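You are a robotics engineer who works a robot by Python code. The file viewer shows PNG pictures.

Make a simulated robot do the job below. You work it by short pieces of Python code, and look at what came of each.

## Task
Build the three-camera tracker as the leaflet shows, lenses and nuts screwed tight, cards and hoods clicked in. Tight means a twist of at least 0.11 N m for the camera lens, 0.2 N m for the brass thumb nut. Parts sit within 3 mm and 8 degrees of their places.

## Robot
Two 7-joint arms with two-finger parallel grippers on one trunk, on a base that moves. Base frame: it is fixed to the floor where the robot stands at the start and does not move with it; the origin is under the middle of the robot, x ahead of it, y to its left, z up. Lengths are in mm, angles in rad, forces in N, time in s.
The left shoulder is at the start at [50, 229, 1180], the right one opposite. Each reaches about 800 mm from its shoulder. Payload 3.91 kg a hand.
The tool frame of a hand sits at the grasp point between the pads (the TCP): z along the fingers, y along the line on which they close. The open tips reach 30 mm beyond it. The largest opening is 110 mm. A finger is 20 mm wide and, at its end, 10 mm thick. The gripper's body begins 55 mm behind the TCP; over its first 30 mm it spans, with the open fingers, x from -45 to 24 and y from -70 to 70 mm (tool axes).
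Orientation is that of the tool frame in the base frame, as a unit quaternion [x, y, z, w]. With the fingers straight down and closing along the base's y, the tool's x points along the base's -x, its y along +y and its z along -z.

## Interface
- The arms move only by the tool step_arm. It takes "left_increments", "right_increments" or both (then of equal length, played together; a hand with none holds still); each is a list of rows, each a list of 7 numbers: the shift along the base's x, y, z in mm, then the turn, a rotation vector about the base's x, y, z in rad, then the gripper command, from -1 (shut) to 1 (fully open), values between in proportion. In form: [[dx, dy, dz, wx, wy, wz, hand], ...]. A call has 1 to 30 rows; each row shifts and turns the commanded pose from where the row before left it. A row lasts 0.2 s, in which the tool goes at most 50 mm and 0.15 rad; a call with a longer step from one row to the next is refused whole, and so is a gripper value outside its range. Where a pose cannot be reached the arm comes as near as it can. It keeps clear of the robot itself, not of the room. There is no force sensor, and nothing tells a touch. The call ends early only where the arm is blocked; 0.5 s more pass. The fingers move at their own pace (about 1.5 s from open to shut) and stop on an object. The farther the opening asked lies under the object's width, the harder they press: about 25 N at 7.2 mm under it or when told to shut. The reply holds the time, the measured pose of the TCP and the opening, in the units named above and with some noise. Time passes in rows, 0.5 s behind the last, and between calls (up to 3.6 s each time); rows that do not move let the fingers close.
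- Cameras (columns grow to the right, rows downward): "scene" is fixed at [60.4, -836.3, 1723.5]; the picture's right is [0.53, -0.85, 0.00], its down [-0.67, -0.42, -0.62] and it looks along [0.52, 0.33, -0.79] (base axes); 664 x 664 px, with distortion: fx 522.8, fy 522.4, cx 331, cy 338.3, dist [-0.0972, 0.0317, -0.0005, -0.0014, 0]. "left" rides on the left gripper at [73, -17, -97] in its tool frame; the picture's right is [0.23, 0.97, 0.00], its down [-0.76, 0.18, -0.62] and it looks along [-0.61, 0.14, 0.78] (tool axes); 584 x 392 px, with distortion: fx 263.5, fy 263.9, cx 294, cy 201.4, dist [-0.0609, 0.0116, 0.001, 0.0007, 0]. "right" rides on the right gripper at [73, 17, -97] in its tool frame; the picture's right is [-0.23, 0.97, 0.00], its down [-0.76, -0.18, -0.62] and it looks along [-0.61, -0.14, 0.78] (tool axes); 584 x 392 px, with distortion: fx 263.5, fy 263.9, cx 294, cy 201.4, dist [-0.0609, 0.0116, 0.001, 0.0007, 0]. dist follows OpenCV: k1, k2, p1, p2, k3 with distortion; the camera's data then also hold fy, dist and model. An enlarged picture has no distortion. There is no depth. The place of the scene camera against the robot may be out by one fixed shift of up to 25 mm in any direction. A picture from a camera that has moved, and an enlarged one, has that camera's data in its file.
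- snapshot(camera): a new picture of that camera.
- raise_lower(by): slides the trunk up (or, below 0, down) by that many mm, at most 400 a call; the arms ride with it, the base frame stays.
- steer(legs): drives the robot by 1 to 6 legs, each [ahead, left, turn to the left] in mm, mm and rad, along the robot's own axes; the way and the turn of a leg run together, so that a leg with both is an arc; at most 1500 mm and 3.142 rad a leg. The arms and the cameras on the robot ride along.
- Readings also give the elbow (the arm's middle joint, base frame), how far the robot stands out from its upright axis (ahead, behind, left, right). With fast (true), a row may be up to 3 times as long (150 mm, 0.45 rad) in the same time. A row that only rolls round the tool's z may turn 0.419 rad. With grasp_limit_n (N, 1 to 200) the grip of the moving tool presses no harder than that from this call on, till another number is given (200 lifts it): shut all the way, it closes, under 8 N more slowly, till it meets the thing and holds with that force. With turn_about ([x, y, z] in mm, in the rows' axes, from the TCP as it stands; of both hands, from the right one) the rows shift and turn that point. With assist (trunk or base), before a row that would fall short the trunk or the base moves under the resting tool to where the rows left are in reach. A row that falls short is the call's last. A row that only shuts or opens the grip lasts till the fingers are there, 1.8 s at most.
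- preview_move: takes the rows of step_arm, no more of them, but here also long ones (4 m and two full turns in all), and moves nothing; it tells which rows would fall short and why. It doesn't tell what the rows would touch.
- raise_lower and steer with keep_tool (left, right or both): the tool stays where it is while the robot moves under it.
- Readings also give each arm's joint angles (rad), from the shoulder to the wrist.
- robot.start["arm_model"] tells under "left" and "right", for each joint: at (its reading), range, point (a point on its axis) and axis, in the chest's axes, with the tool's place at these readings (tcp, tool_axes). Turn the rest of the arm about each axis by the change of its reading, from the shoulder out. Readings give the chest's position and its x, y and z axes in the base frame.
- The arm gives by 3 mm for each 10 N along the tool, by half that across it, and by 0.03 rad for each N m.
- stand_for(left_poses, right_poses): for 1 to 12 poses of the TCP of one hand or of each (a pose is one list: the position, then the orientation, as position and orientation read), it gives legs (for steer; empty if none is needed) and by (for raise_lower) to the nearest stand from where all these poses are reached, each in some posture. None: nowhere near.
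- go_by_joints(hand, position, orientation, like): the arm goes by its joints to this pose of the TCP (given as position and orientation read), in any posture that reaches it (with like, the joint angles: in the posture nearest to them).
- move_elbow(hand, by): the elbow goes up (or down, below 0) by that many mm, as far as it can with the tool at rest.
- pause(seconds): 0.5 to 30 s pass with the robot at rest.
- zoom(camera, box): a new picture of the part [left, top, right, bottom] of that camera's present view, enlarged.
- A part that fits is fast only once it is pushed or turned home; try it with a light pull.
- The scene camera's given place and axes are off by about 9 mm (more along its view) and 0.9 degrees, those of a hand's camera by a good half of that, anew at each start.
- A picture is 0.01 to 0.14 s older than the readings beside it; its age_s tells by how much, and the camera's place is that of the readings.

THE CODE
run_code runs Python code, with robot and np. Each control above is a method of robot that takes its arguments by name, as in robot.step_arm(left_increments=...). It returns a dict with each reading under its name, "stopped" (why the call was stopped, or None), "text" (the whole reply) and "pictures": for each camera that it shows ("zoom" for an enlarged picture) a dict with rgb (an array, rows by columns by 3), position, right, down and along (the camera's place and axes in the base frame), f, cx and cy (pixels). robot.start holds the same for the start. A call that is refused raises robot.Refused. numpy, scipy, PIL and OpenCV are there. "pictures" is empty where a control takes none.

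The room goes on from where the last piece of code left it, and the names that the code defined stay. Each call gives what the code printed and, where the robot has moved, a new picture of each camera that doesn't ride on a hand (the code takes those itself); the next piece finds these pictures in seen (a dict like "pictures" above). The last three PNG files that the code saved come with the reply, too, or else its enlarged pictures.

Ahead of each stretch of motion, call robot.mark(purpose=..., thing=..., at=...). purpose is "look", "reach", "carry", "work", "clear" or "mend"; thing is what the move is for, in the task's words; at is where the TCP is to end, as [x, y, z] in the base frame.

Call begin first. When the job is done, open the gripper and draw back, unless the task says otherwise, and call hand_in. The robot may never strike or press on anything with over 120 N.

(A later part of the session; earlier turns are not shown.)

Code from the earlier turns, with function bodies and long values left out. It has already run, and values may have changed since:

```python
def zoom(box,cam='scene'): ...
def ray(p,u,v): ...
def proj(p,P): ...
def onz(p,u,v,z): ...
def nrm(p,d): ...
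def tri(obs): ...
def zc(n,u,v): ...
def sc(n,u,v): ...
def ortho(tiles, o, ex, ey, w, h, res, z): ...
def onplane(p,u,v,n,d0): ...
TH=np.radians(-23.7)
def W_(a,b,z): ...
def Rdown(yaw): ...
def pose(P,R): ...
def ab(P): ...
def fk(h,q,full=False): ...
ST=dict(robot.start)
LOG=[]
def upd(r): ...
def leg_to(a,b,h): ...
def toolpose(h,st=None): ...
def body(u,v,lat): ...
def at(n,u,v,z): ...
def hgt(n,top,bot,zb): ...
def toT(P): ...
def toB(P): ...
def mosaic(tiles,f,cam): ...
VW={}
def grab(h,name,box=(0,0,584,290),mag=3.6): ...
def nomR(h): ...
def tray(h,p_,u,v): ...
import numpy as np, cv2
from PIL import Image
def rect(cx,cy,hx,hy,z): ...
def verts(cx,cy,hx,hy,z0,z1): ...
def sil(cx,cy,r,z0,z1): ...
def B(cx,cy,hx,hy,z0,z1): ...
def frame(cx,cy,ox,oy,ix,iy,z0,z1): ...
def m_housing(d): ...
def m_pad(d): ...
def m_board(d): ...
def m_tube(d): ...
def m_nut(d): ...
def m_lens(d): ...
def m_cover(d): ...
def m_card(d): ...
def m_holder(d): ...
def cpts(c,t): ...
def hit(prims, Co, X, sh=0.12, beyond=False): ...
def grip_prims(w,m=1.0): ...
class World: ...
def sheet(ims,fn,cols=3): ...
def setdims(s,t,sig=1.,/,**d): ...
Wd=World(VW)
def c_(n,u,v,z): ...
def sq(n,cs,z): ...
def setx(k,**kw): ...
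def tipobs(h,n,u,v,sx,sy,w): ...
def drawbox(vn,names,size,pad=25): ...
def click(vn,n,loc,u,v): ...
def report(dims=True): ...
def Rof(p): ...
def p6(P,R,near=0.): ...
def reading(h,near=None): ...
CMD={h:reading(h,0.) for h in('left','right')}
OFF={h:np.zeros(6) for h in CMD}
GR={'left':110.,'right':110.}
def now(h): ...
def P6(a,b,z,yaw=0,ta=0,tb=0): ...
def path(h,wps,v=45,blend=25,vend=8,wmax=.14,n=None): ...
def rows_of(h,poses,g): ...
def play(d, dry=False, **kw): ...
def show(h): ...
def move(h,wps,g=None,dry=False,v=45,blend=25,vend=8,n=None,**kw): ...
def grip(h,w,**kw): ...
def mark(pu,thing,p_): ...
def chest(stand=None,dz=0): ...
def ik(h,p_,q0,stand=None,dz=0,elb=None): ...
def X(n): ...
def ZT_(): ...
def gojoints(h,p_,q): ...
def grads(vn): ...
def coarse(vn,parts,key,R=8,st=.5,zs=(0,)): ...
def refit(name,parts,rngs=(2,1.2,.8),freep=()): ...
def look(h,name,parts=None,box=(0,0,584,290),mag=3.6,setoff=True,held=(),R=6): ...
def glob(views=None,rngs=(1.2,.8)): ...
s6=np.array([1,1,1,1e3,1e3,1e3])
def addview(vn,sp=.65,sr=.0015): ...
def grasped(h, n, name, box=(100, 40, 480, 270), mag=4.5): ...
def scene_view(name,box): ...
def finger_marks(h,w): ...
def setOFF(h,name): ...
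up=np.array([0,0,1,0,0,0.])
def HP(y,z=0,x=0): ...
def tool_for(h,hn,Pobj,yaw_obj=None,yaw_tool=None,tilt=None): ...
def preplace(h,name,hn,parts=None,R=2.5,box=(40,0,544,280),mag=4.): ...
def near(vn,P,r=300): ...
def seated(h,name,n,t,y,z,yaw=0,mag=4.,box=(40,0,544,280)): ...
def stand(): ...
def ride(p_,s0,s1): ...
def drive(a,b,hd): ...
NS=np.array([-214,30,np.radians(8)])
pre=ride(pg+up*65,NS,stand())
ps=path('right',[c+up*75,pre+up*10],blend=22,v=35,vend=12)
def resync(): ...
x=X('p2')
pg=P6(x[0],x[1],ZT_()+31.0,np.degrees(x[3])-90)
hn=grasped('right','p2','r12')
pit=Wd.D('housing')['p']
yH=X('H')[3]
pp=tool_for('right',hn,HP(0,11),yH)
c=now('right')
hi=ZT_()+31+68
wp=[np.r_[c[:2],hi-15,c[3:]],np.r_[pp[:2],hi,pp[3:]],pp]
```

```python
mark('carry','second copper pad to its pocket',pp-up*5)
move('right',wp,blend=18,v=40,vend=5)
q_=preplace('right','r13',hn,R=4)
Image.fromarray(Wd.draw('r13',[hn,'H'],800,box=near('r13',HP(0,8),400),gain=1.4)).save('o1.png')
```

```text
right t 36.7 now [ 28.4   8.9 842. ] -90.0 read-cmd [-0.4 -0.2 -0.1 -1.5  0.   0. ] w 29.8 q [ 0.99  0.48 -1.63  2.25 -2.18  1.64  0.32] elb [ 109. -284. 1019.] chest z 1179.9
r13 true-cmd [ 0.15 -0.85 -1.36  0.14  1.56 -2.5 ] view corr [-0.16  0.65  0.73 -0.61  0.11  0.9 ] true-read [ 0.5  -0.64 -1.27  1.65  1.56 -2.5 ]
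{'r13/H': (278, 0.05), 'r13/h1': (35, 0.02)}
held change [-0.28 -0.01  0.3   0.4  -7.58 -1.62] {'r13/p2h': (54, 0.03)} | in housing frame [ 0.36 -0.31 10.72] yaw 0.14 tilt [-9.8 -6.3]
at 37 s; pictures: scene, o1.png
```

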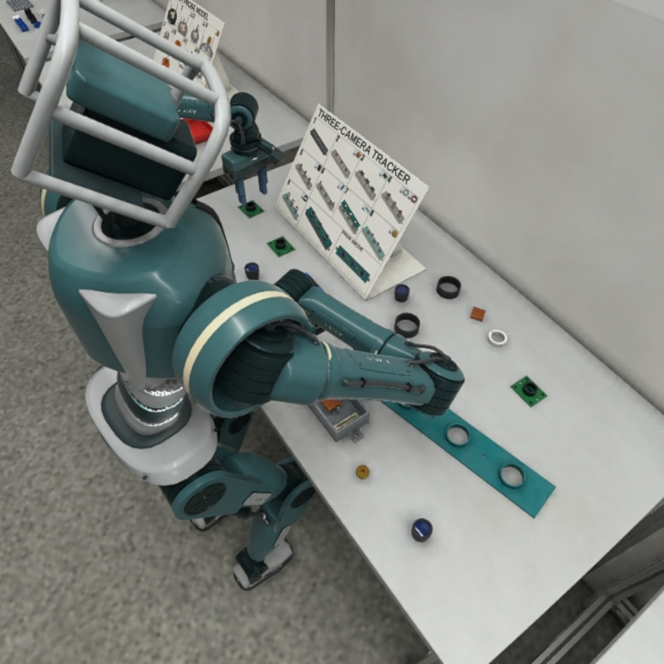

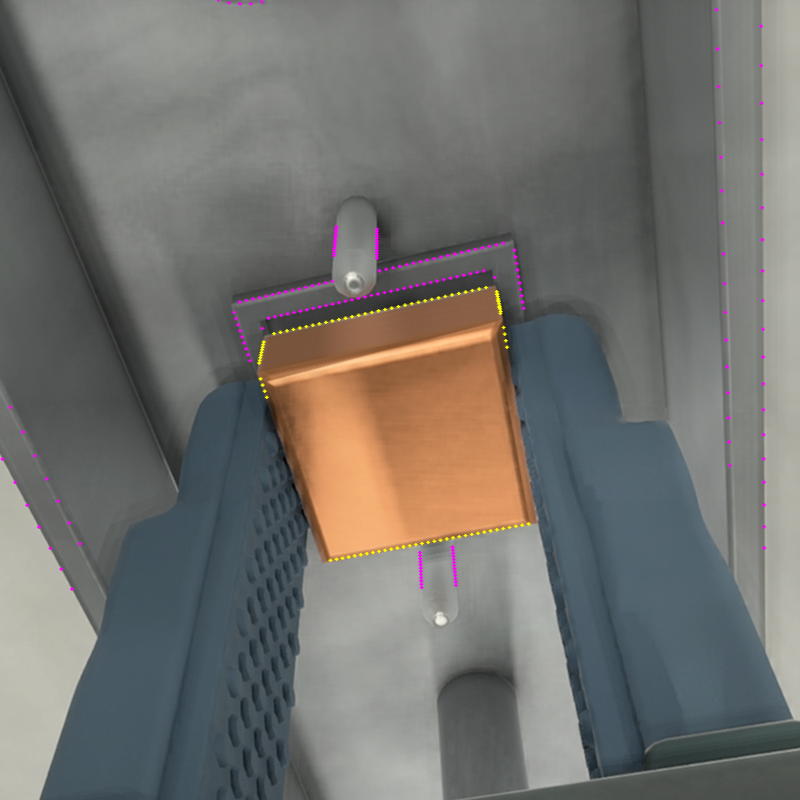

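```python
def nudge(h,q_,tx,ty,tz,dyaw=0,n=3,g=None):
    # move the held part from q_ (housing frame) to the target: sideways first, down all along
    RH=Wd.ppose('H')[1];d=np.r_[RH@np.array([tx-q_[0],ty-q_[1],tz-q_[2]]),dyaw,0,0];c=CMD[h].copy()
    ps=[c+d*np.array([min(1,2*(i+1)/n)]*2+[((i+1)/n)**1.5,min(1,2*(i+1)/n),0,0]) for i in range(n)]
    return play({h:(ps,g)})
nudge('right',q_,0,0,6.3,-q_[3])
q_=preplace('right','r14',hn,R=1.5)
Image.fromarray(Wd.draw('r14',[hn,'H'],700,box=near('r14',HP(0,8),280),gain=1.4)).save('o1.png')
```

```text
right t 37.6 now [ 28.4   8.6 837. ] -89.9 read-cmd [ 0.1 -0.9 -0.5  0.9  1.7 -1.1] w 29.8 q [ 0.98  0.48 -1.64  2.24 -2.19  1.63  0.32] elb [ 105. -280. 1022.] chest z 1180.0
r14 true-cmd [-0.2  -0.55 -0.27  2.12  1.82 -3.37] view corr [ 0.44 -0.35  0.87 -0.   -0.88  1.05] true-read [-0.28  0.37  0.19  1.27  0.15 -2.28]
{'r14/H': (258, 0.05), 'r14/h1': (31, 0.03)}
held change [-0.22  0.06 -0.48  1.34  9.72  1.05] {'r14/p2h': (36, 0.02)} | in housing frame [-0.27  0.53  6.9 ] yaw 0.17 tilt [ 0.2 -8.5]
at 38 s; pictures: scene, o1.png
```

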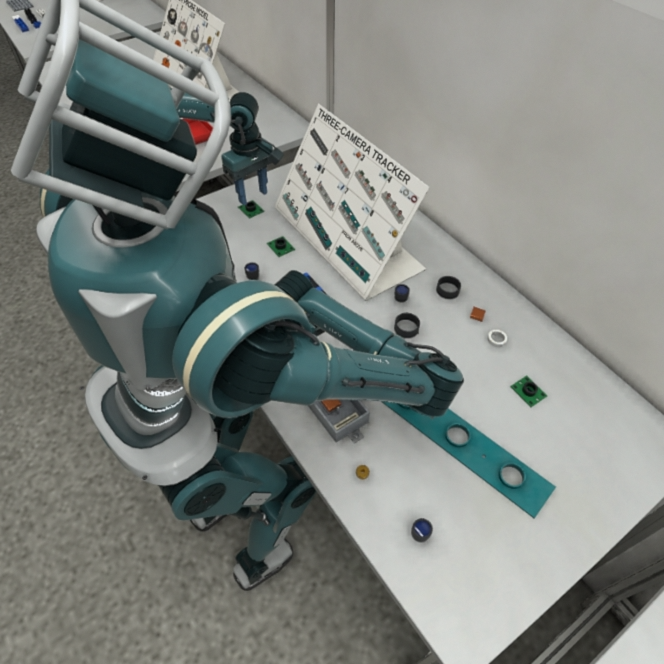

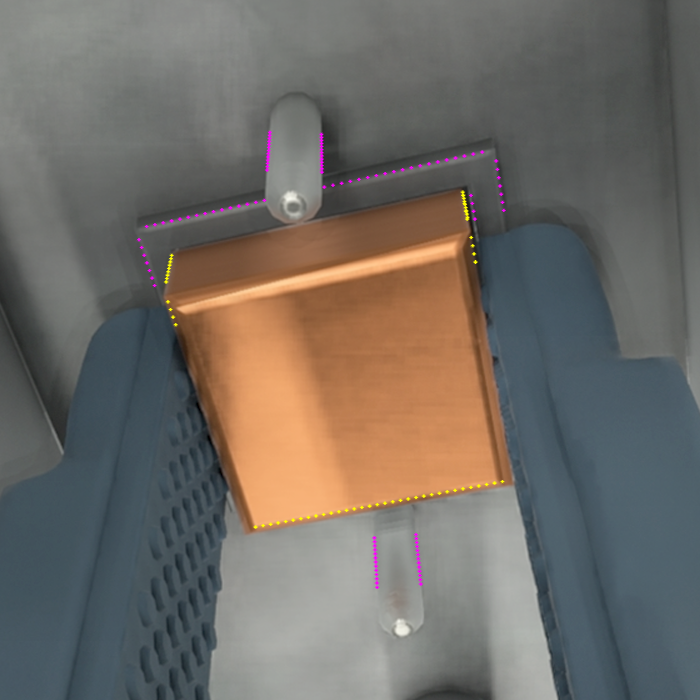

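```python
c=CMD['right'].copy()
play({'right':([c+[.2,-.25,.5,0,0,0],c+[.35,-.5,.2,0,0,0],c+[.35,-.5,-.2,0,0,0]],None)})
q_=preplace('right','r15',hn,R=1.5)
Image.fromarray(Wd.draw('r15',[hn,'H'],700,box=near('r15',HP(0,8),280),gain=1.4)).save('o1.png')
```

```text
right t 38.2 now [ 28.3   8.4 837.9] -89.8 read-cmd [-0.2 -0.6 -0.3  0.9  0.   0. ] w 29.8 q [ 0.98  0.48 -1.64  2.24 -2.19  1.63  0.32] elb [ 105. -280. 1022.] chest z 1179.9
r15 true-cmd [-0.42 -0.16 -0.31  2.55  1.16 -2.39] view corr [ 0.54 -0.37  0.59 -0.28 -0.61  1.75] true-read [-0.22  0.44 -0.05  1.69  1.16 -2.39]
{'r15/H': (257, 0.04), 'r15/h1': (31, 0.03)}
held change [ 0.01  0.   -0.02  1.05 -0.06  0.39] {'r15/p2h': (37, 0.01)} | in housing frame [-0.16  0.39  6.64] yaw 0.22 tilt [-0.5 -8.6]
at 38 s; pictures: scene, o1.png
```

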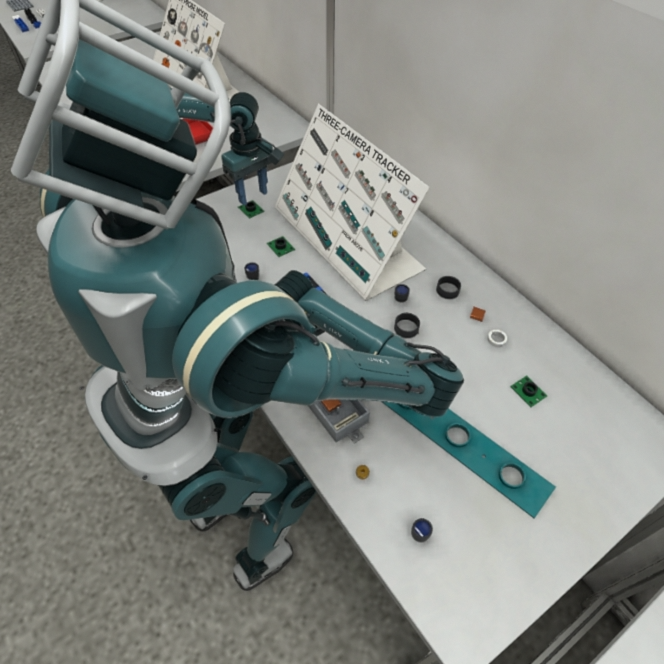

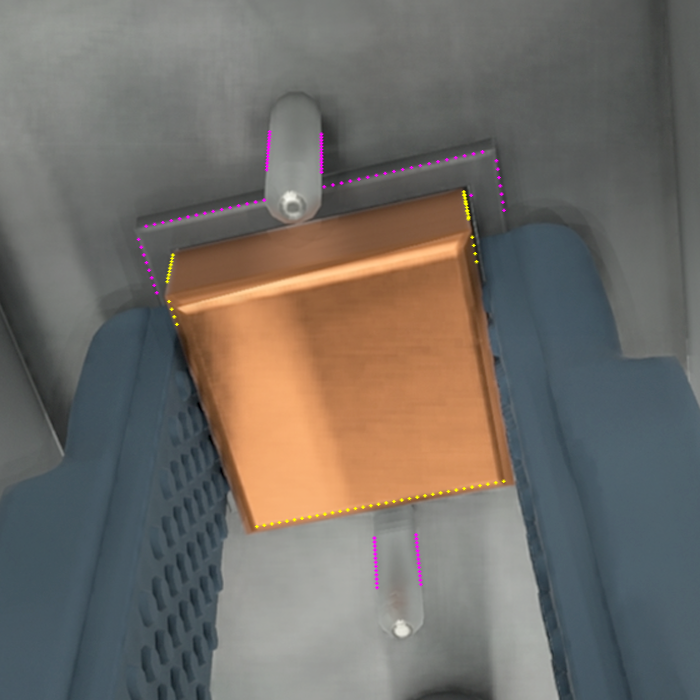

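```python
c=CMD['right'].copy()
play({'right':([c+[.1,-.3,-.3,0,0,0],c+[.1,-.3,-.8,0,0,0],c+[.1,-.3,-.8,0,0,0],c+[.1,-.3,-.8,0,0,0]],[0,0,0,34.5])})
seated('right','r16','P2','pad',0,5)
Image.fromarray(Wd.draw('r16',['P2','H'],700,box=near('r16',HP(0,8),280),gain=1.4)).save('o1.png')
x=X('p3');pg=P6(x[0],x[1],ZT_()+31.0,np.degrees(x[3])-90);print(pg)
c=now('right');move('right',[c+up*70,pg+up*60,pg],dry=True)
```

```text
right t 39.3 now [ 28.2   8.4 837.1] -89.8 read-cmd [ 1.9 -0.8  1.3  0.9  1.7 -1.1] w 34.1 q [ 0.99  0.48 -1.64  2.24 -2.19  1.63  0.31] elb [ 107. -281. 1023.] chest z 1180.0
r16 true-cmd [ 1.37 -0.46  0.55  2.41  0.94 -3.25] view corr [-0.47  1.29 -0.45  1.26  0.6  -0.43] true-read [-0.51  0.31 -0.79  1.56 -0.74 -2.16]
{'r16/H': (249, 0.05), 'r16/h1': (33, 0.04)}
P2 [ 0.31  0.02  5.04  9.45 -4.76  0.08] sd [ 0.06  0.29  0.43 26.52  7.48  3.91] {'r16/P2': (76, 0.03)}
[ 446.489 -110.614  830.74    -1.024    0.       0.   ]
preview 15 rows: right hand would fall short: row 15 (row 15: the arm is stretched; short by 7.0 mm and 0.0 rad; the last pose is in reach with the trunk moved by -50.0 mm; with assist the robot looks for a place from which the rows are in reach)
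at 39 s; pictures: scene, o1.png
```

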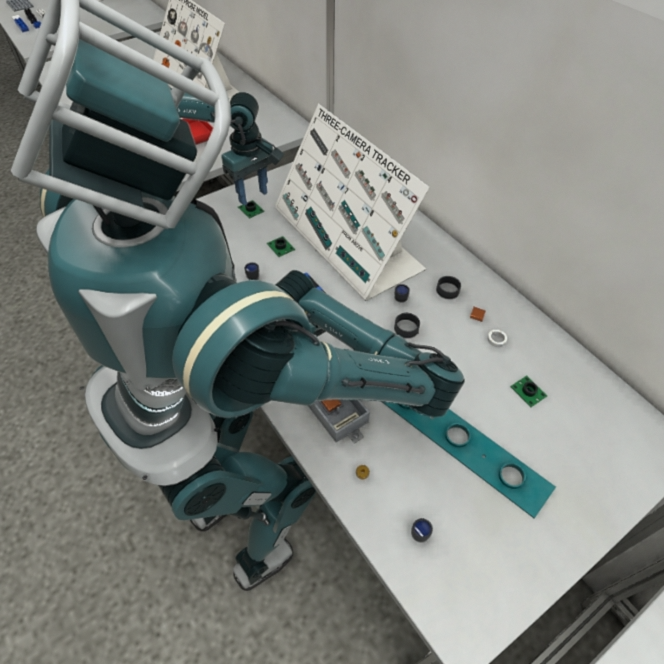

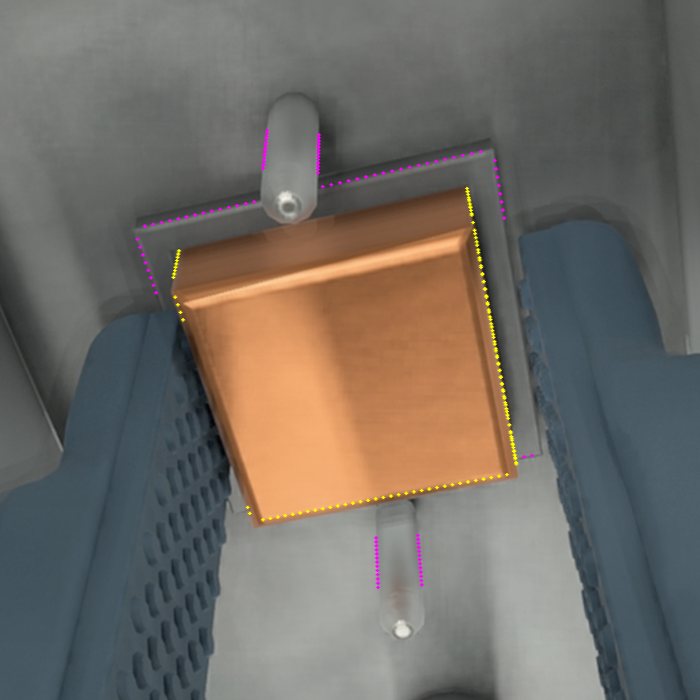

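```python
def out_and(h,wps,g_in,g_out,zfree,**kw):
    # leave the housing with the narrow opening, widen only when the tips are above it
    ps=path(h,wps,**kw);t=robot.preview_move(**{h+'_increments':rows_of(h,ps[::-1][::int(np.ceil(len(ps)/30))][::-1],GR[h])})['text']
    if 'would fall short' in t: print(t);raise RuntimeError('preview')
    g=[];free=False
    for i,p_ in enumerate(ps):
        g.append(g_out if free else g_in);free=free or p_[2]+OFF[h][2]>zfree
    return play({h:(ps,g)})
def trunk(by):
    z0=ST['chest position'][2];r=upd(robot.raise_lower(by=by))
    for h in CMD: CMD[h][2]+=by;show(h)
    return r
mark('reach','third copper pad',pg)
c=now('right');out_and('right',[c+up*75,pg+up*115],34.5,40,ZT_()+75,blend=22,v=42,vend=12)
trunk(-65)
look('right','r17',R=5)
Image.fromarray(Wd.draw('r17',VW['r17']['parts'],1100)).save('o1.png')
```

```text
right t 42.5 now [ 446.5 -110.6  945.7] -58.7 read-cmd [ 0.8 -1.2 -2.3 -0.7 -0.7  4.4] w 39.8 q [ 1.44  0.28 -1.37  0.58 -1.77  1.56 -1.7 ] elb [ 165. -214. 1144.] chest z 1179.9
left t 43.9 now [146.6 385.3 914.2] 97.6 read-cmd [ 0.1 -0.1  0.3  0.   0.   0. ] w 49.8 q [ 1.74  1.15 -1.81  1.96 -1.54  1.46 -0.76] elb [ -98.  555. 1136.] chest z 1116.6
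right t 43.9 now [ 446.5 -110.6  880.7] -58.7 read-cmd [-1.5 -2.1 -0.4 -3.5 -3.8  1.2] w 39.8 q [ 1.44  0.29 -1.38  0.6  -1.77  1.55 -1.69] elb [ 165. -217. 1078.] chest z 1116.6
r17 true-cmd [-1.12 -1.36 -0.68 -3.45 -2.59  3.78] view corr [ 0.18  1.54  1.26  0.8  -0.13 -0.14] true-read [ 0.36  0.73 -0.29  0.06  1.22  2.57]
{'r17/p3': (90, 0.06), 'r17/rw': (53, 0.08), 'r17/h3': (43, 0.08), 'r17/cv': (133, 0.17)}
at 44 s; pictures: scene, o1.png
```

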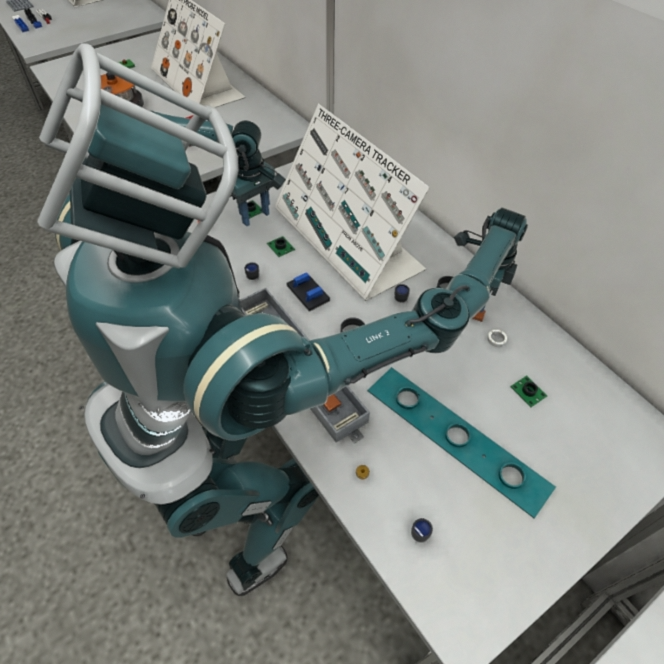

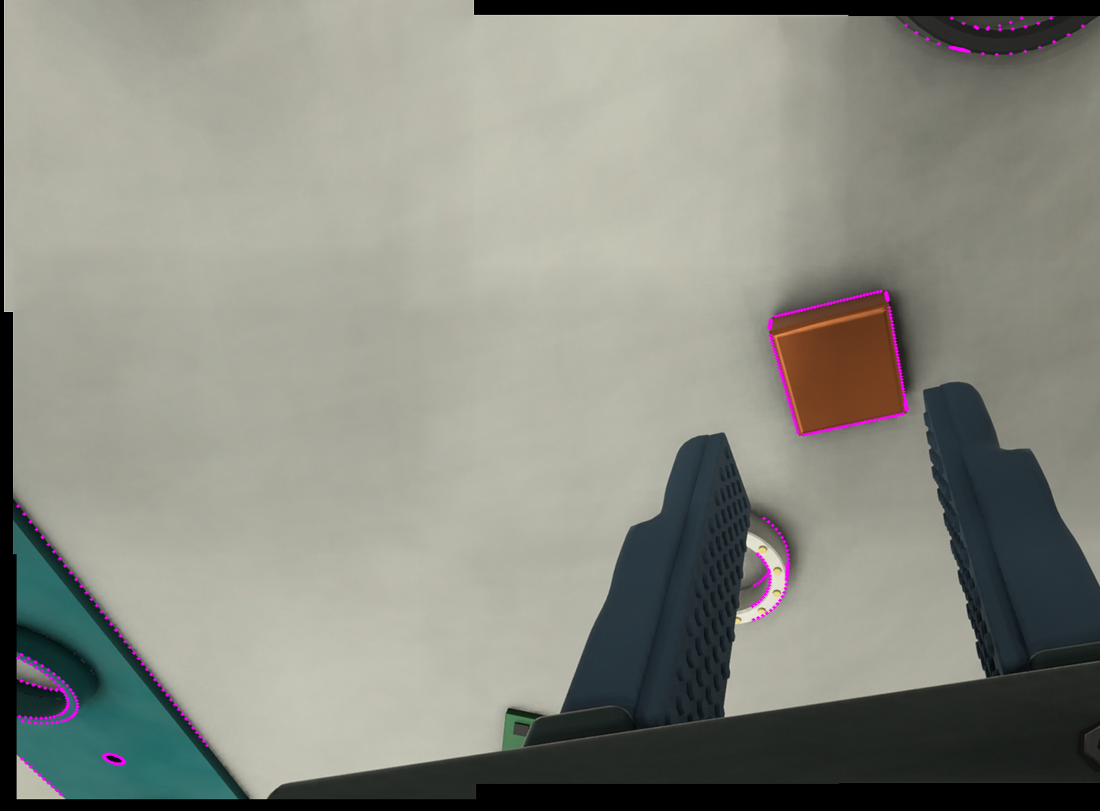

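```python
move('right',[pg+up*22,pg],g=39,v=20,vend=3)
grip('right',0,grasp_limit_n=6)
assert 28<ST['right_gripper_width']<31
hn=grasped('right','p3','r18')
pp=tool_for('right',hn,HP(pit,11),yH);c=now('right');hi=ZT_()+31+68
mark('carry','third copper pad to its pocket',pp-up*5)
move('right',[np.r_[c[:2]+[-15,0],hi-10,c[3:]],np.r_[pp[:2],hi,pp[3:]],pp],blend=18,v=42,vend=5)
q_=preplace('right','r19',hn,R=4)
Image.fromarray(Wd.draw('r19',[hn,'H'],800,box=near('r19',HP(pit,8),400),gain=1.4)).save('o1.png')
```

```text
right t 45.4 now [ 446.5 -110.6  830.7] -58.7 read-cmd [-1.1 -0.5 -1.1  0.6 -4.5  5.6] w 39.8 q [ 1.37  0.23 -1.39  0.46 -1.78  1.46 -1.76] elb [ 162. -198. 1059.] chest z 1116.5
right t 46.6 now [ 446.5 -110.6  830.7] -58.7 read-cmd [-1.1 -0.5 -1.1  0.6 -5.1  3.7] w 29.7 q [ 1.37  0.22 -1.39  0.46 -1.78  1.46 -1.76] elb [ 162. -198. 1059.] chest z 1116.5
r18 true-cmd [-1.87 -0.87 -1.69  0.44 -4.77  3.67] view corr [ 0.07  0.79 -0.42 -1.28 -0.27  0.55] true-read [-0.75 -0.32 -0.56 -0.16  0.36 -0.03]
{'r18/h3': (50, 0.06), 'r18/p3g': (55, 0.04)}
held p3h [   0.971   -0.024  -29.998    5.62     2.142 1571.963] moved by [-0.369 -0.485  0.     0.     0.     5.059]
right t 50.5 now [ 28.1 134.5 840.7] -89.9 read-cmd [-1.  -1.6 -0.6 -2.9 -1.1 -1.7] w 29.7 q [ 1.3   0.04 -1.64  1.95 -1.86  1.6   0.48] elb [ 150. -141. 1028.] chest z 1113.8
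r19 true-cmd [ 0.31 -1.93 -0.32 -1.65  0.04 -2.49] view corr [-0.09  0.2   1.28  0.7  -1.54  0.01] true-read [ 1.34 -0.34  0.31  1.25  1.14 -0.82]
{'r19/H': (383, 0.08), 'r19/ho': (74, 0.03), 'r19/c2': (19, 0.07)}
held change [-0.26 -0.01 -0.29  0.73 10.77 -2.05] {'r19/p3h': (55, 0.06)} | in housing frame [  2.24 123.92  12.08] yaw -0.24 tilt [12.9 -8.9]
at 51 s; pictures: scene, o1.png
```

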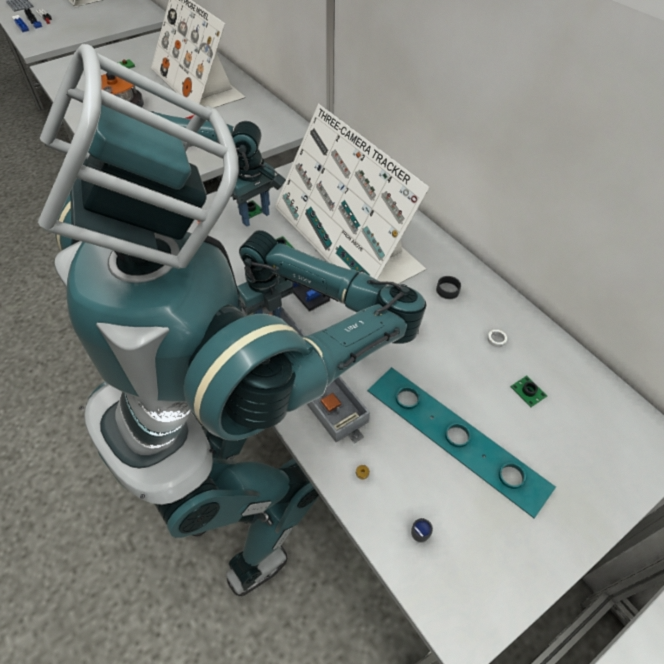

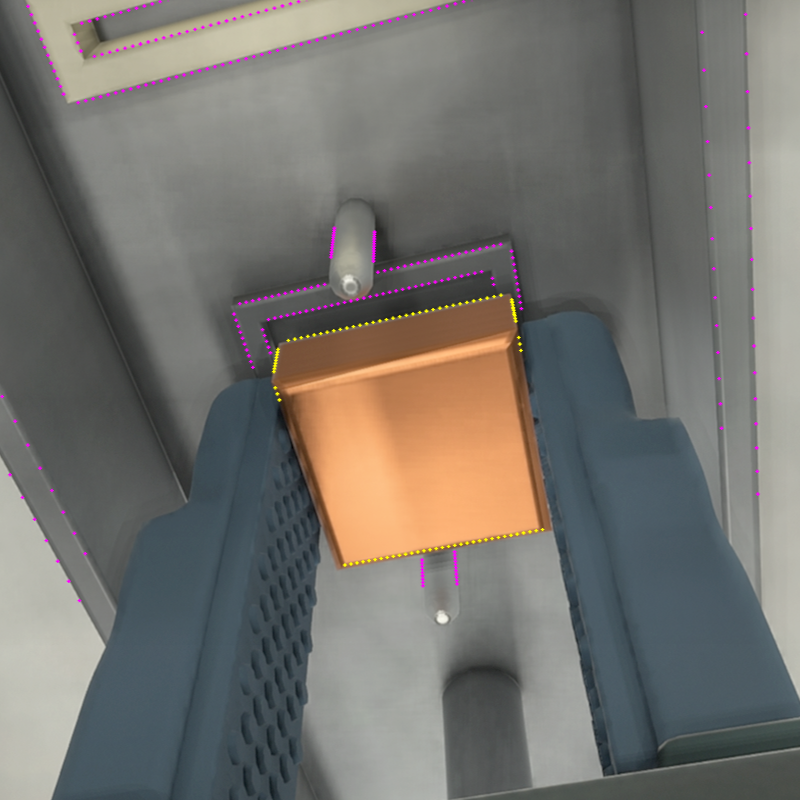

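```python
pit=Wd.D('housing')['p']
nudge('right',q_,0,pit,8.7,-q_[3])
q_=preplace('right','r20',hn,R=1.5)
Image.fromarray(Wd.draw('r20',[hn,'H'],700,box=near('r20',HP(pit,8),280),gain=1.4)).save('o1.png')
```

```text
right t 51.6 now [ 28.1 134.2 838.7] -89.8 read-cmd [-0.5 -0.5 -0.6  3.  -1.1 -1.7] w 29.7 q [ 1.29  0.04 -1.65  1.95 -1.87  1.59  0.48] elb [ 149. -139. 1029.] chest z 1113.8
r20 true-cmd [-0.25 -2.05 -1.25  3.22  0.14 -2.04] view corr [-0.4  -0.32  0.05  2.15 -1.79  2.16] true-read [ 0.23 -1.53 -0.61  0.27  1.23 -0.36]
{'r20/H': (381, 0.1), 'r20/ho': (71, 0.03), 'r20/c2': (14, 0.08)}
held change [-0.    0.   -0.11  0.62  4.31 -0.58] {'r20/p3h': (52, 0.1)} | in housing frame [ -0.57 124.62   7.65] yaw 0.25 tilt [17.4 -8.9]
at 52 s; pictures: scene, o1.png
```

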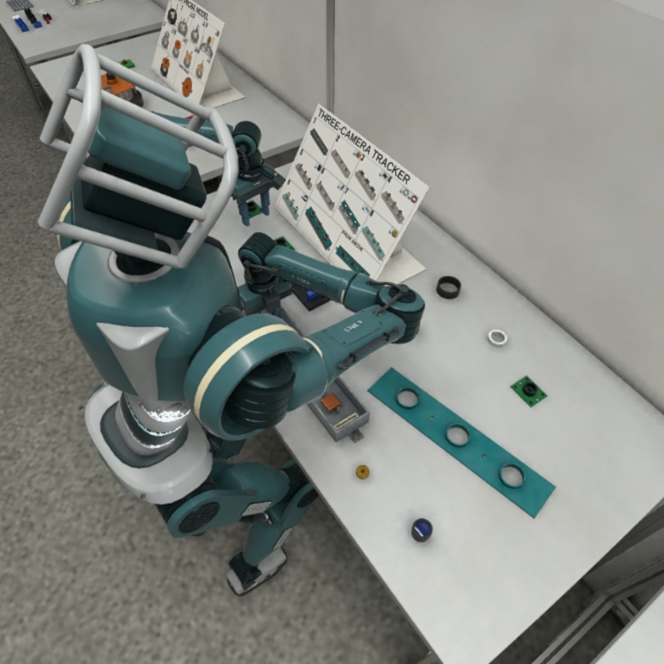

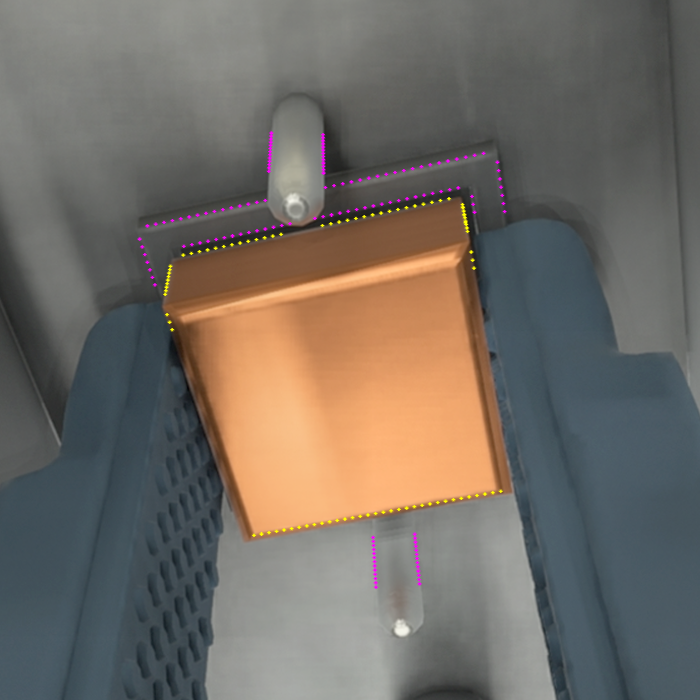

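```python
c=CMD['right'].copy()
play({'right':([c+[.75,.45,.1,0,0,0],c+[.75,.45,-.2,0,0,0],c+[.75,.45,-.8,0,0,0]],None)})
q_=preplace('right','r21',hn,R=1.5)
Image.fromarray(Wd.draw('r21',[hn,'H'],700,box=near('r21',HP(pit,8),280),gain=1.4)).save('o1.png')
```

```text
right t 52.7 now [ 28.3 134.5 837. ] -89.5 read-cmd [-1.3  0.3  0.4  4.6 -1.7  1.1] w 29.7 q [ 1.29  0.03 -1.65  1.94 -1.86  1.59  0.48] elb [ 146. -139. 1029.] chest z 1113.9
r21 true-cmd [-0.3  -1.43 -0.44  4.61  0.08 -0.92] view corr [-0.27  0.8   0.11  1.59 -0.05  1.48] true-read [ 0.95 -1.75 -0.79 -0.02  1.76 -2.01]
{'r21/H': (365, 0.12), 'r21/ho': (72, 0.03), 'r21/c2': (15, 0.09)}
held change [-0.01 -0.03 -0.04  1.4  -1.16 -0.61] {'r21/p3h': (50, 0.11)} | in housing frame [  0.07 125.7    7.63] yaw 0.29 tilt [16.2 -9.2]
at 53 s; pictures: scene, o1.png
```

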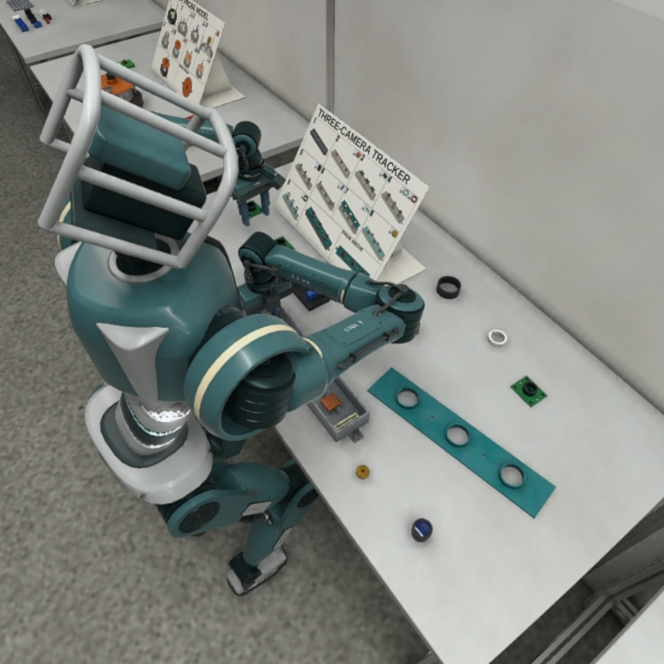

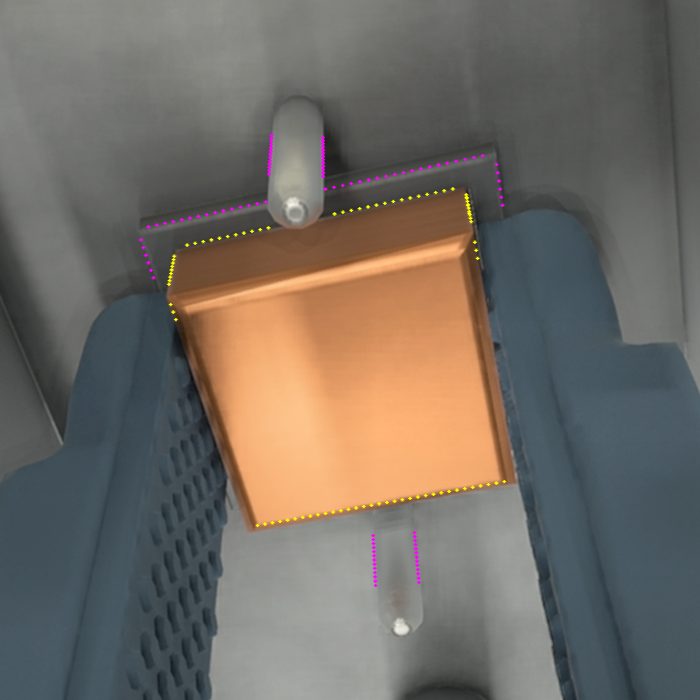

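```python
c=CMD['right'].copy()
play({'right':([c+[0,-.3,.2,0,0,0],c+[0,-.6,0,0,0,0]],None)})
q_=preplace('right','r22',hn,R=1.5)
Image.fromarray(Wd.draw('r22',[],700,box=near('r22',HP(pit,8),280),gain=1.4)).save('o1.png')
```

```text
right t 53.2 now [ 28.2 134.6 837.8] -89.5 read-cmd [-1.2  0.8  0.4  3.   0.   0. ] w 29.7 q [ 1.29  0.03 -1.65  1.95 -1.86  1.59  0.48] elb [ 146. -139. 1029.] chest z 1113.8
r22 true-cmd [-0.3  -0.83 -0.46  4.18  1.21 -0.93] view corr [-0.31  0.86  0.08  1.4  -0.18  1.37] true-read [ 0.91 -1.66 -0.82  1.22  1.21 -0.93]
{'r22/H': (365, 0.11), 'r22/ho': (72, 0.03), 'r22/c2': (15, 0.09)}
held change [ 0.01  0.   -0.   -0.33  0.58  0.23] {'r22/p3h': (50, 0.1)} | in housing frame [  0.07 125.73   7.6 ] yaw 0.28 tilt [17.9 -8.9]
at 53 s; pictures: scene, o1.png
```

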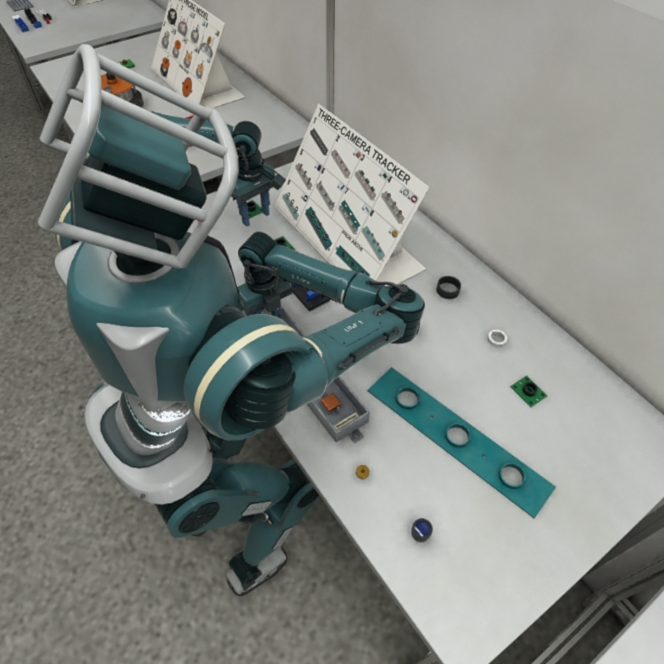

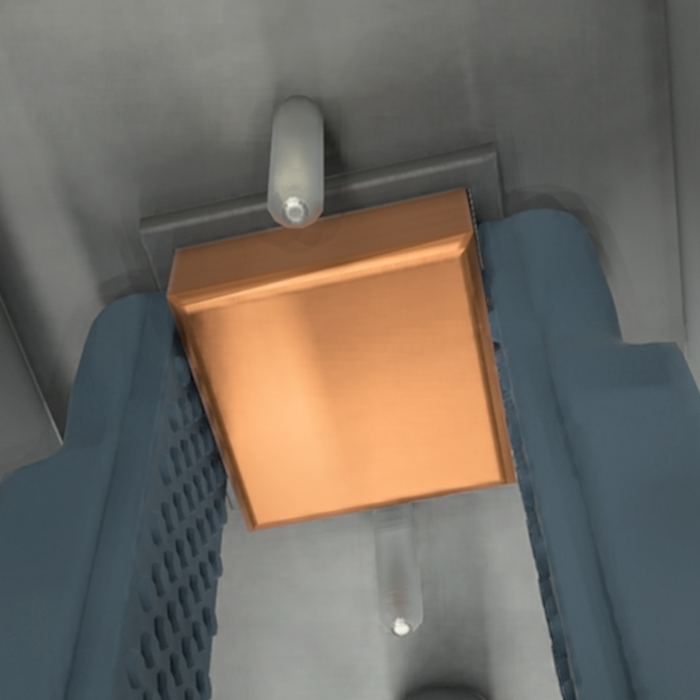

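```python
c=CMD['right'].copy()
play({'right':([c+[0,-.3,.5,0,0,0],c+[0,-.6,.3,0,0,0],c+[0,-.6,0,0,0,0]],None)})
q_=preplace('right','r23',hn,R=1.5)
Image.fromarray(Wd.draw('r23',[],700,box=near('r23',HP(pit,8),280),gain=1.4)).save('o1.png')
```

```text
right t 54.1 now [ 28.2 134.6 837.8] -89.5 read-cmd [-0.5 -0.9  1.   3.   0.6 -2.8] w 29.7 q [ 1.29  0.04 -1.65  1.95 -1.87  1.59  0.48] elb [ 151. -140. 1029.] chest z 1113.8
r23 true-cmd [-0.42 -2.15 -0.45  2.72  0.99 -2.33] view corr [ 0.12  0.   -1.09  1.12 -1.42  0.79] true-read [ 0.1  -1.27 -1.4  -0.24  0.4   0.44]
{'r23/H': (376, 0.06), 'r23/ho': (71, 0.03), 'r23/c2': (14, 0.08)}
held change [ 0.03  0.01  0.02 -0.29  0.33  1.47] {'r23/p3h': (54, 0.08)} | in housing frame [  0.   123.77   7.65] yaw 0.28 tilt [ 18. -10.]
at 54 s; pictures: scene, o1.png
```

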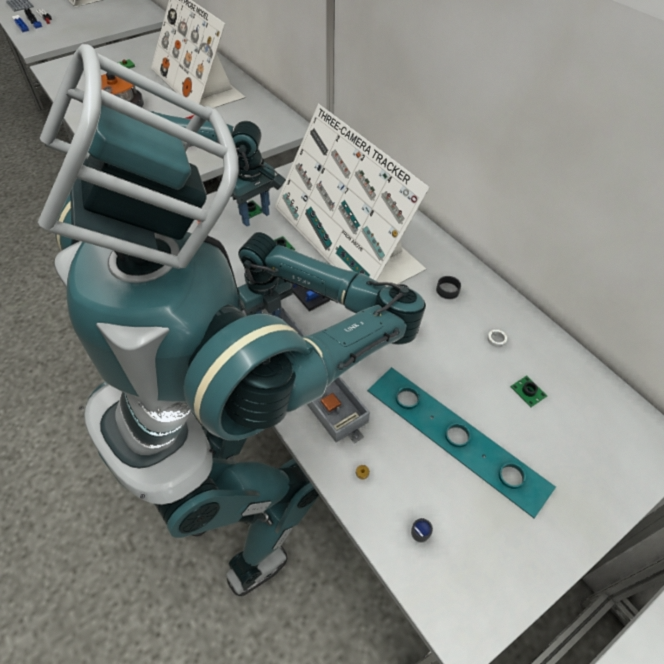

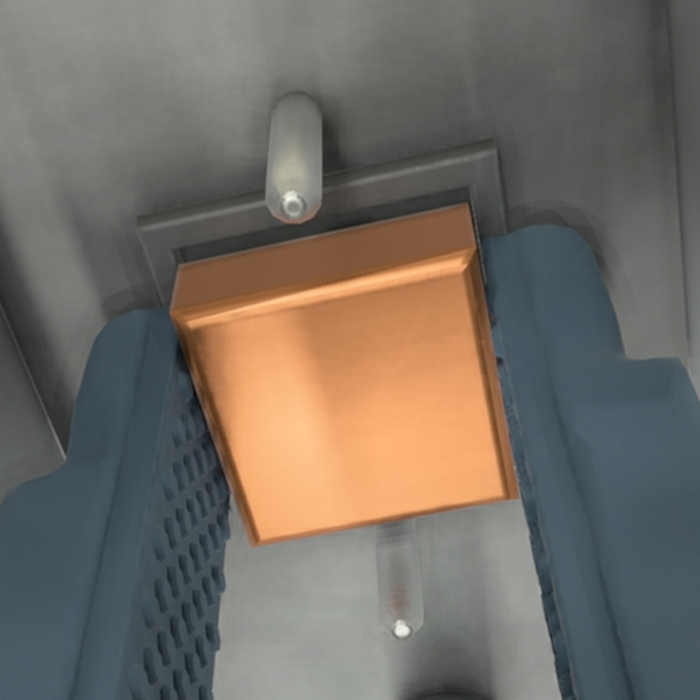

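```python
for vn in['r7','r8','r9','r10','r13','r14','r15','r16','r19','r20','r21','r22','r23']:
    v=VW[vn];tp=p6(*Wd.tool(vn),v['cmd'][3]);P,R=fk('right',np.array(v['q']))
    print(vn,np.array(v['q']),'cmd',v['cmd'][:3].round(2),'t-c',((tp-v['cmd'])*s6).round(1))
print([ (l['clock'],l['chest position'],l['robot x, y, heading']) for l in LOG[-6:]])
```

```text
r7 [ 1.058  0.759 -1.459  1.986 -2.005  1.499 -0.358] cmd [  29.15 -115.37  845.3 ] t-c [ 0.4  0.1 -0.8  0.9 -2.9  2.3]
r8 [ 1.045  0.761 -1.466  1.981 -2.021  1.485 -0.358] cmd [  28.28 -115.7   837.61] t-c [-0.2 -0.1  1.1  3.1 -1.6  1.8]
r9 [ 1.045  0.761 -1.466  1.981 -2.021  1.485 -0.358] cmd [  28.98 -115.1   837.61] t-c [-0.6 -0.8  0.2  2.8 -1.2  1.1]
r10 [ 1.045  0.757 -1.466  1.979 -2.021  1.487 -0.358] cmd [  28.98 -115.1   837.61] t-c [-0.2 -0.2  0.2  2.7 -1.6  1. ]
r13 [ 0.99   0.483 -1.634  2.248 -2.183  1.635  0.321] cmd [ 28.56   9.1  842.79] t-c [ 0.2 -0.9 -1.4  0.1  1.6 -2.5]
r14 [ 0.984  0.48  -1.641  2.241 -2.194  1.63   0.319] cmd [ 28.2    9.4  838.36] t-c [-0.2 -0.6 -0.3  2.1  1.8 -3.4]
r15 [ 0.984  0.482 -1.641  2.241 -2.192  1.63   0.319] cmd [ 28.55   8.9  838.16] t-c [-0.4 -0.2 -0.3  2.5  1.2 -2.4]
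r16 [ 0.986  0.485 -1.637  2.239 -2.192  1.628  0.314] cmd [ 28.65   8.6  837.36] t-c [ 1.4 -0.5  0.5  2.4  0.9 -3.2]
r19 [ 1.295  0.04  -1.644  1.951 -1.859  1.599  0.483] cmd [ 30.02 135.33 842.43] t-c [ 0.3 -1.9 -0.3 -1.6  0.  -2.5]
r20 [ 1.29   0.035 -1.653  1.951 -1.866  1.593  0.482] cmd [ 27.77 136.13 839.04] t-c [-0.2 -2.1 -1.3  3.2  0.1 -2. ]
r21 [ 1.29   0.033 -1.651  1.944 -1.864  1.593  0.475] cmd [ 28.52 136.58 838.24] t-c [-0.3 -1.4 -0.4  4.6  0.1 -0.9]
r22 [ 1.29   0.033 -1.651  1.946 -1.864  1.592  0.476] cmd [ 28.52 135.98 838.24] t-c [-0.3 -0.8 -0.5  4.2  1.2 -0.9]
r23 [ 1.29   0.038 -1.653  1.953 -1.866  1.592  0.48 ] cmd [ 28.52 135.38 838.24] t-c [-0.4 -2.2 -0.4  2.7  1.  -2.3]
[(46.6, [367.7, -320.1, 1116.5], [369.1, -322.7, -0.276]), (50.5, [369.1, -320.1, 1113.8], [369.1, -322.7, -0.276]), (51.6, [369.0, -320.2, 1113.8], [369.1, -322.7, -0.276]), (52.7, [368.9, -320.2, 1113.9], [369.1, -322.7, -0.276]), (53.2, [368.9, -320.1, 1113.8], [369.1, -322.7, -0.276]), (54.1, [369.0, -320.1, 1113.8], [369.1, -322.7, -0.276])]
at 54 s; pictures: none, as the robot has not moved
```

```python
c=CMD['right'].copy()
play({'right':([c+[0,.55,.3,0,0,0],c+[0,.6,.2,0,0,0]],None)})
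q_=preplace('right','r24',hn,R=1.5)
Image.fromarray(Wd.draw('r24',[],700,box=near('r24',HP(pit,8),280),gain=1.4)).save('o1.png')
```

```text
right t 54.6 now [ 28.1 133.8 838. ] -89.6 read-cmd [-1.  -1.9 -1.1  3.  -1.7  1.1] w 29.7 q [ 1.29  0.04 -1.65  1.95 -1.86  1.59  0.48] elb [ 149. -139. 1029.] chest z 1113.8
r24 true-cmd [-0.11 -2.49 -0.66  3.02 -0.4  -0.81] view corr [-0.08  0.19  0.72  1.8  -1.57  0.78] true-read [ 0.88 -0.58  0.49  0.06  1.28 -1.9 ]
{'r24/H': (379, 0.1), 'r24/ho': (71, 0.03), 'r24/c2': (14, 0.08)}
held change [-0.01  0.02  0.02 -2.49 -0.09 -1.2 ] {'r24/p3h': (54, 0.11)} | in housing frame [  0.29 124.01   7.66] yaw 0.23 tilt [16.5 -6. ]
at 55 s; pictures: scene, o1.png
```

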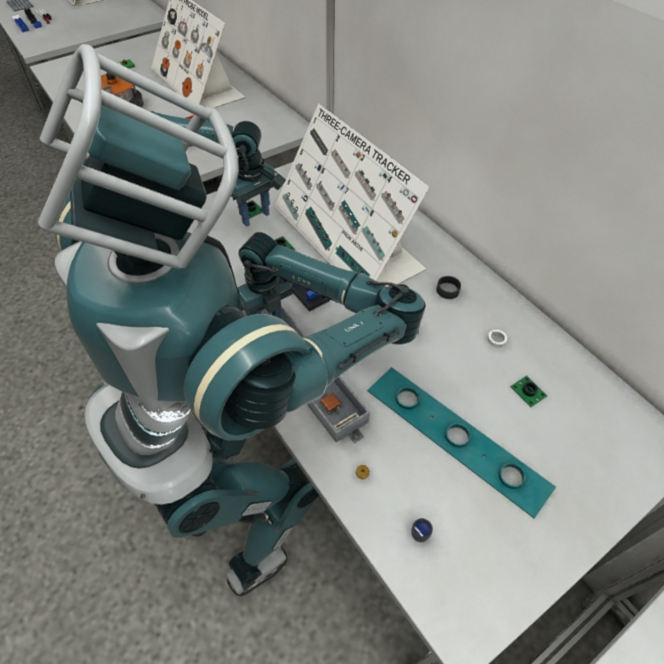

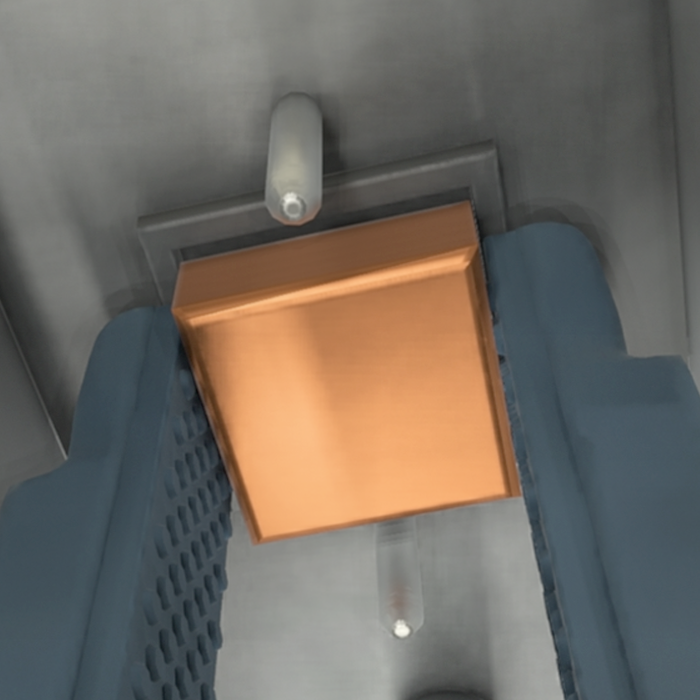

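```python
c=CMD['right'].copy()
play({'right':([c+[-.1,.45,0,0,0,0]],None)})
q_=preplace('right','r25',hn,R=1.5)
Image.fromarray(Wd.draw('r25',[],700,box=near('r25',HP(pit,8),280),gain=1.4)).save('o1.png')
```

```text
right t 54.9 now [ 28.3 133.9 837.8] -89.6 read-cmd [-0.9 -2.3 -1.1  3.  -1.1 -1.7] w 29.7 q [ 1.29  0.04 -1.65  1.95 -1.87  1.59  0.48] elb [ 149. -139. 1029.] chest z 1113.8
r25 true-cmd [ 0.19 -2.6  -0.71  3.59 -0.06 -1.89] view corr [ 0.2   0.4   0.67  2.27 -1.64  1.31] true-read [ 1.12 -0.33  0.43  0.64  1.03 -0.21]
{'r25/H': (379, 0.1), 'r25/ho': (71, 0.03), 'r25/c2': (15, 0.09)}
held change [-0.01 -0.02 -0.01  1.78  0.25 -0.19] {'r25/p3h': (52, 0.1)} | in housing frame [  0.51 124.36   7.59] yaw 0.25 tilt [17.1 -8.8]
at 55 s; pictures: scene, o1.png
```

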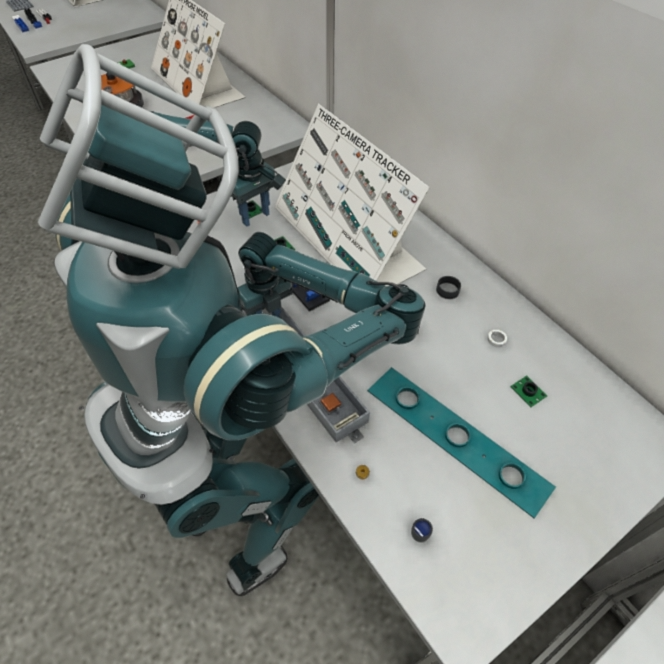

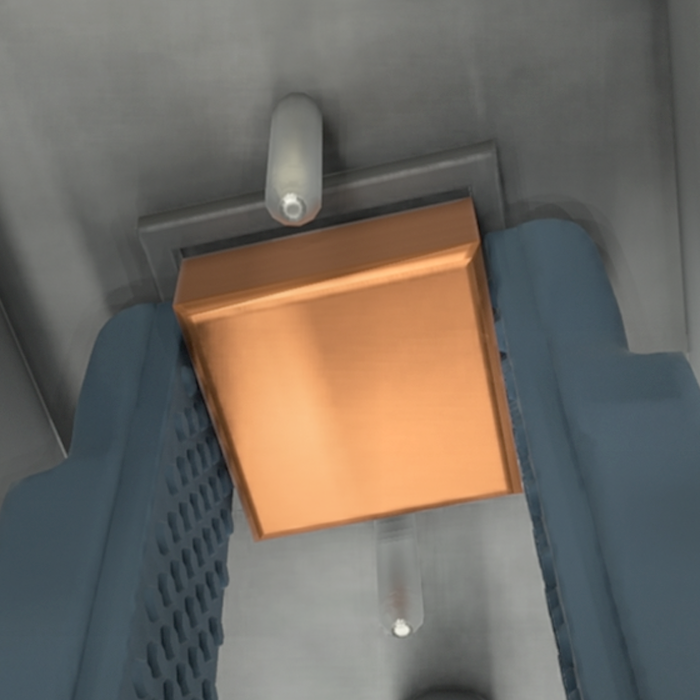

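```python
c=CMD['right'].copy()
play({'right':([c+[-.55,.15,0,0,0,0]],None)})
q_=preplace('right','r26',hn,R=1.5)
Image.fromarray(Wd.draw('r26',[],700,box=near('r26',HP(pit,8),280),gain=1.4)).save('o1.png')
```

```text
right t 55.4 now [ 28.1 134.  837.7] -89.5 read-cmd [-0.6 -2.1 -1.1  3.  -1.1 -1.7] w 29.7 q [ 1.29  0.04 -1.65  1.95 -1.87  1.59  0.48] elb [ 149. -139. 1029.] chest z 1113.8
r26 true-cmd [ 0.5  -2.55 -0.67  3.28  0.05 -2.53] view corr [ 0.25  0.37  0.74  2.01 -2.23  0.89] true-read [ 1.13 -0.46  0.48  0.33  1.13 -0.85]
{'r26/H': (378, 0.1), 'r26/ho': (71, 0.03), 'r26/c2': (15, 0.09)}
held change [-0.01  0.03  0.02 -1.74 -0.09 -1.  ] {'r26/p3h': (52, 0.12)} | in housing frame [  0.31 124.58   7.65] yaw 0.18 tilt [17.1 -7.7]
at 55 s; pictures: scene, o1.png
```

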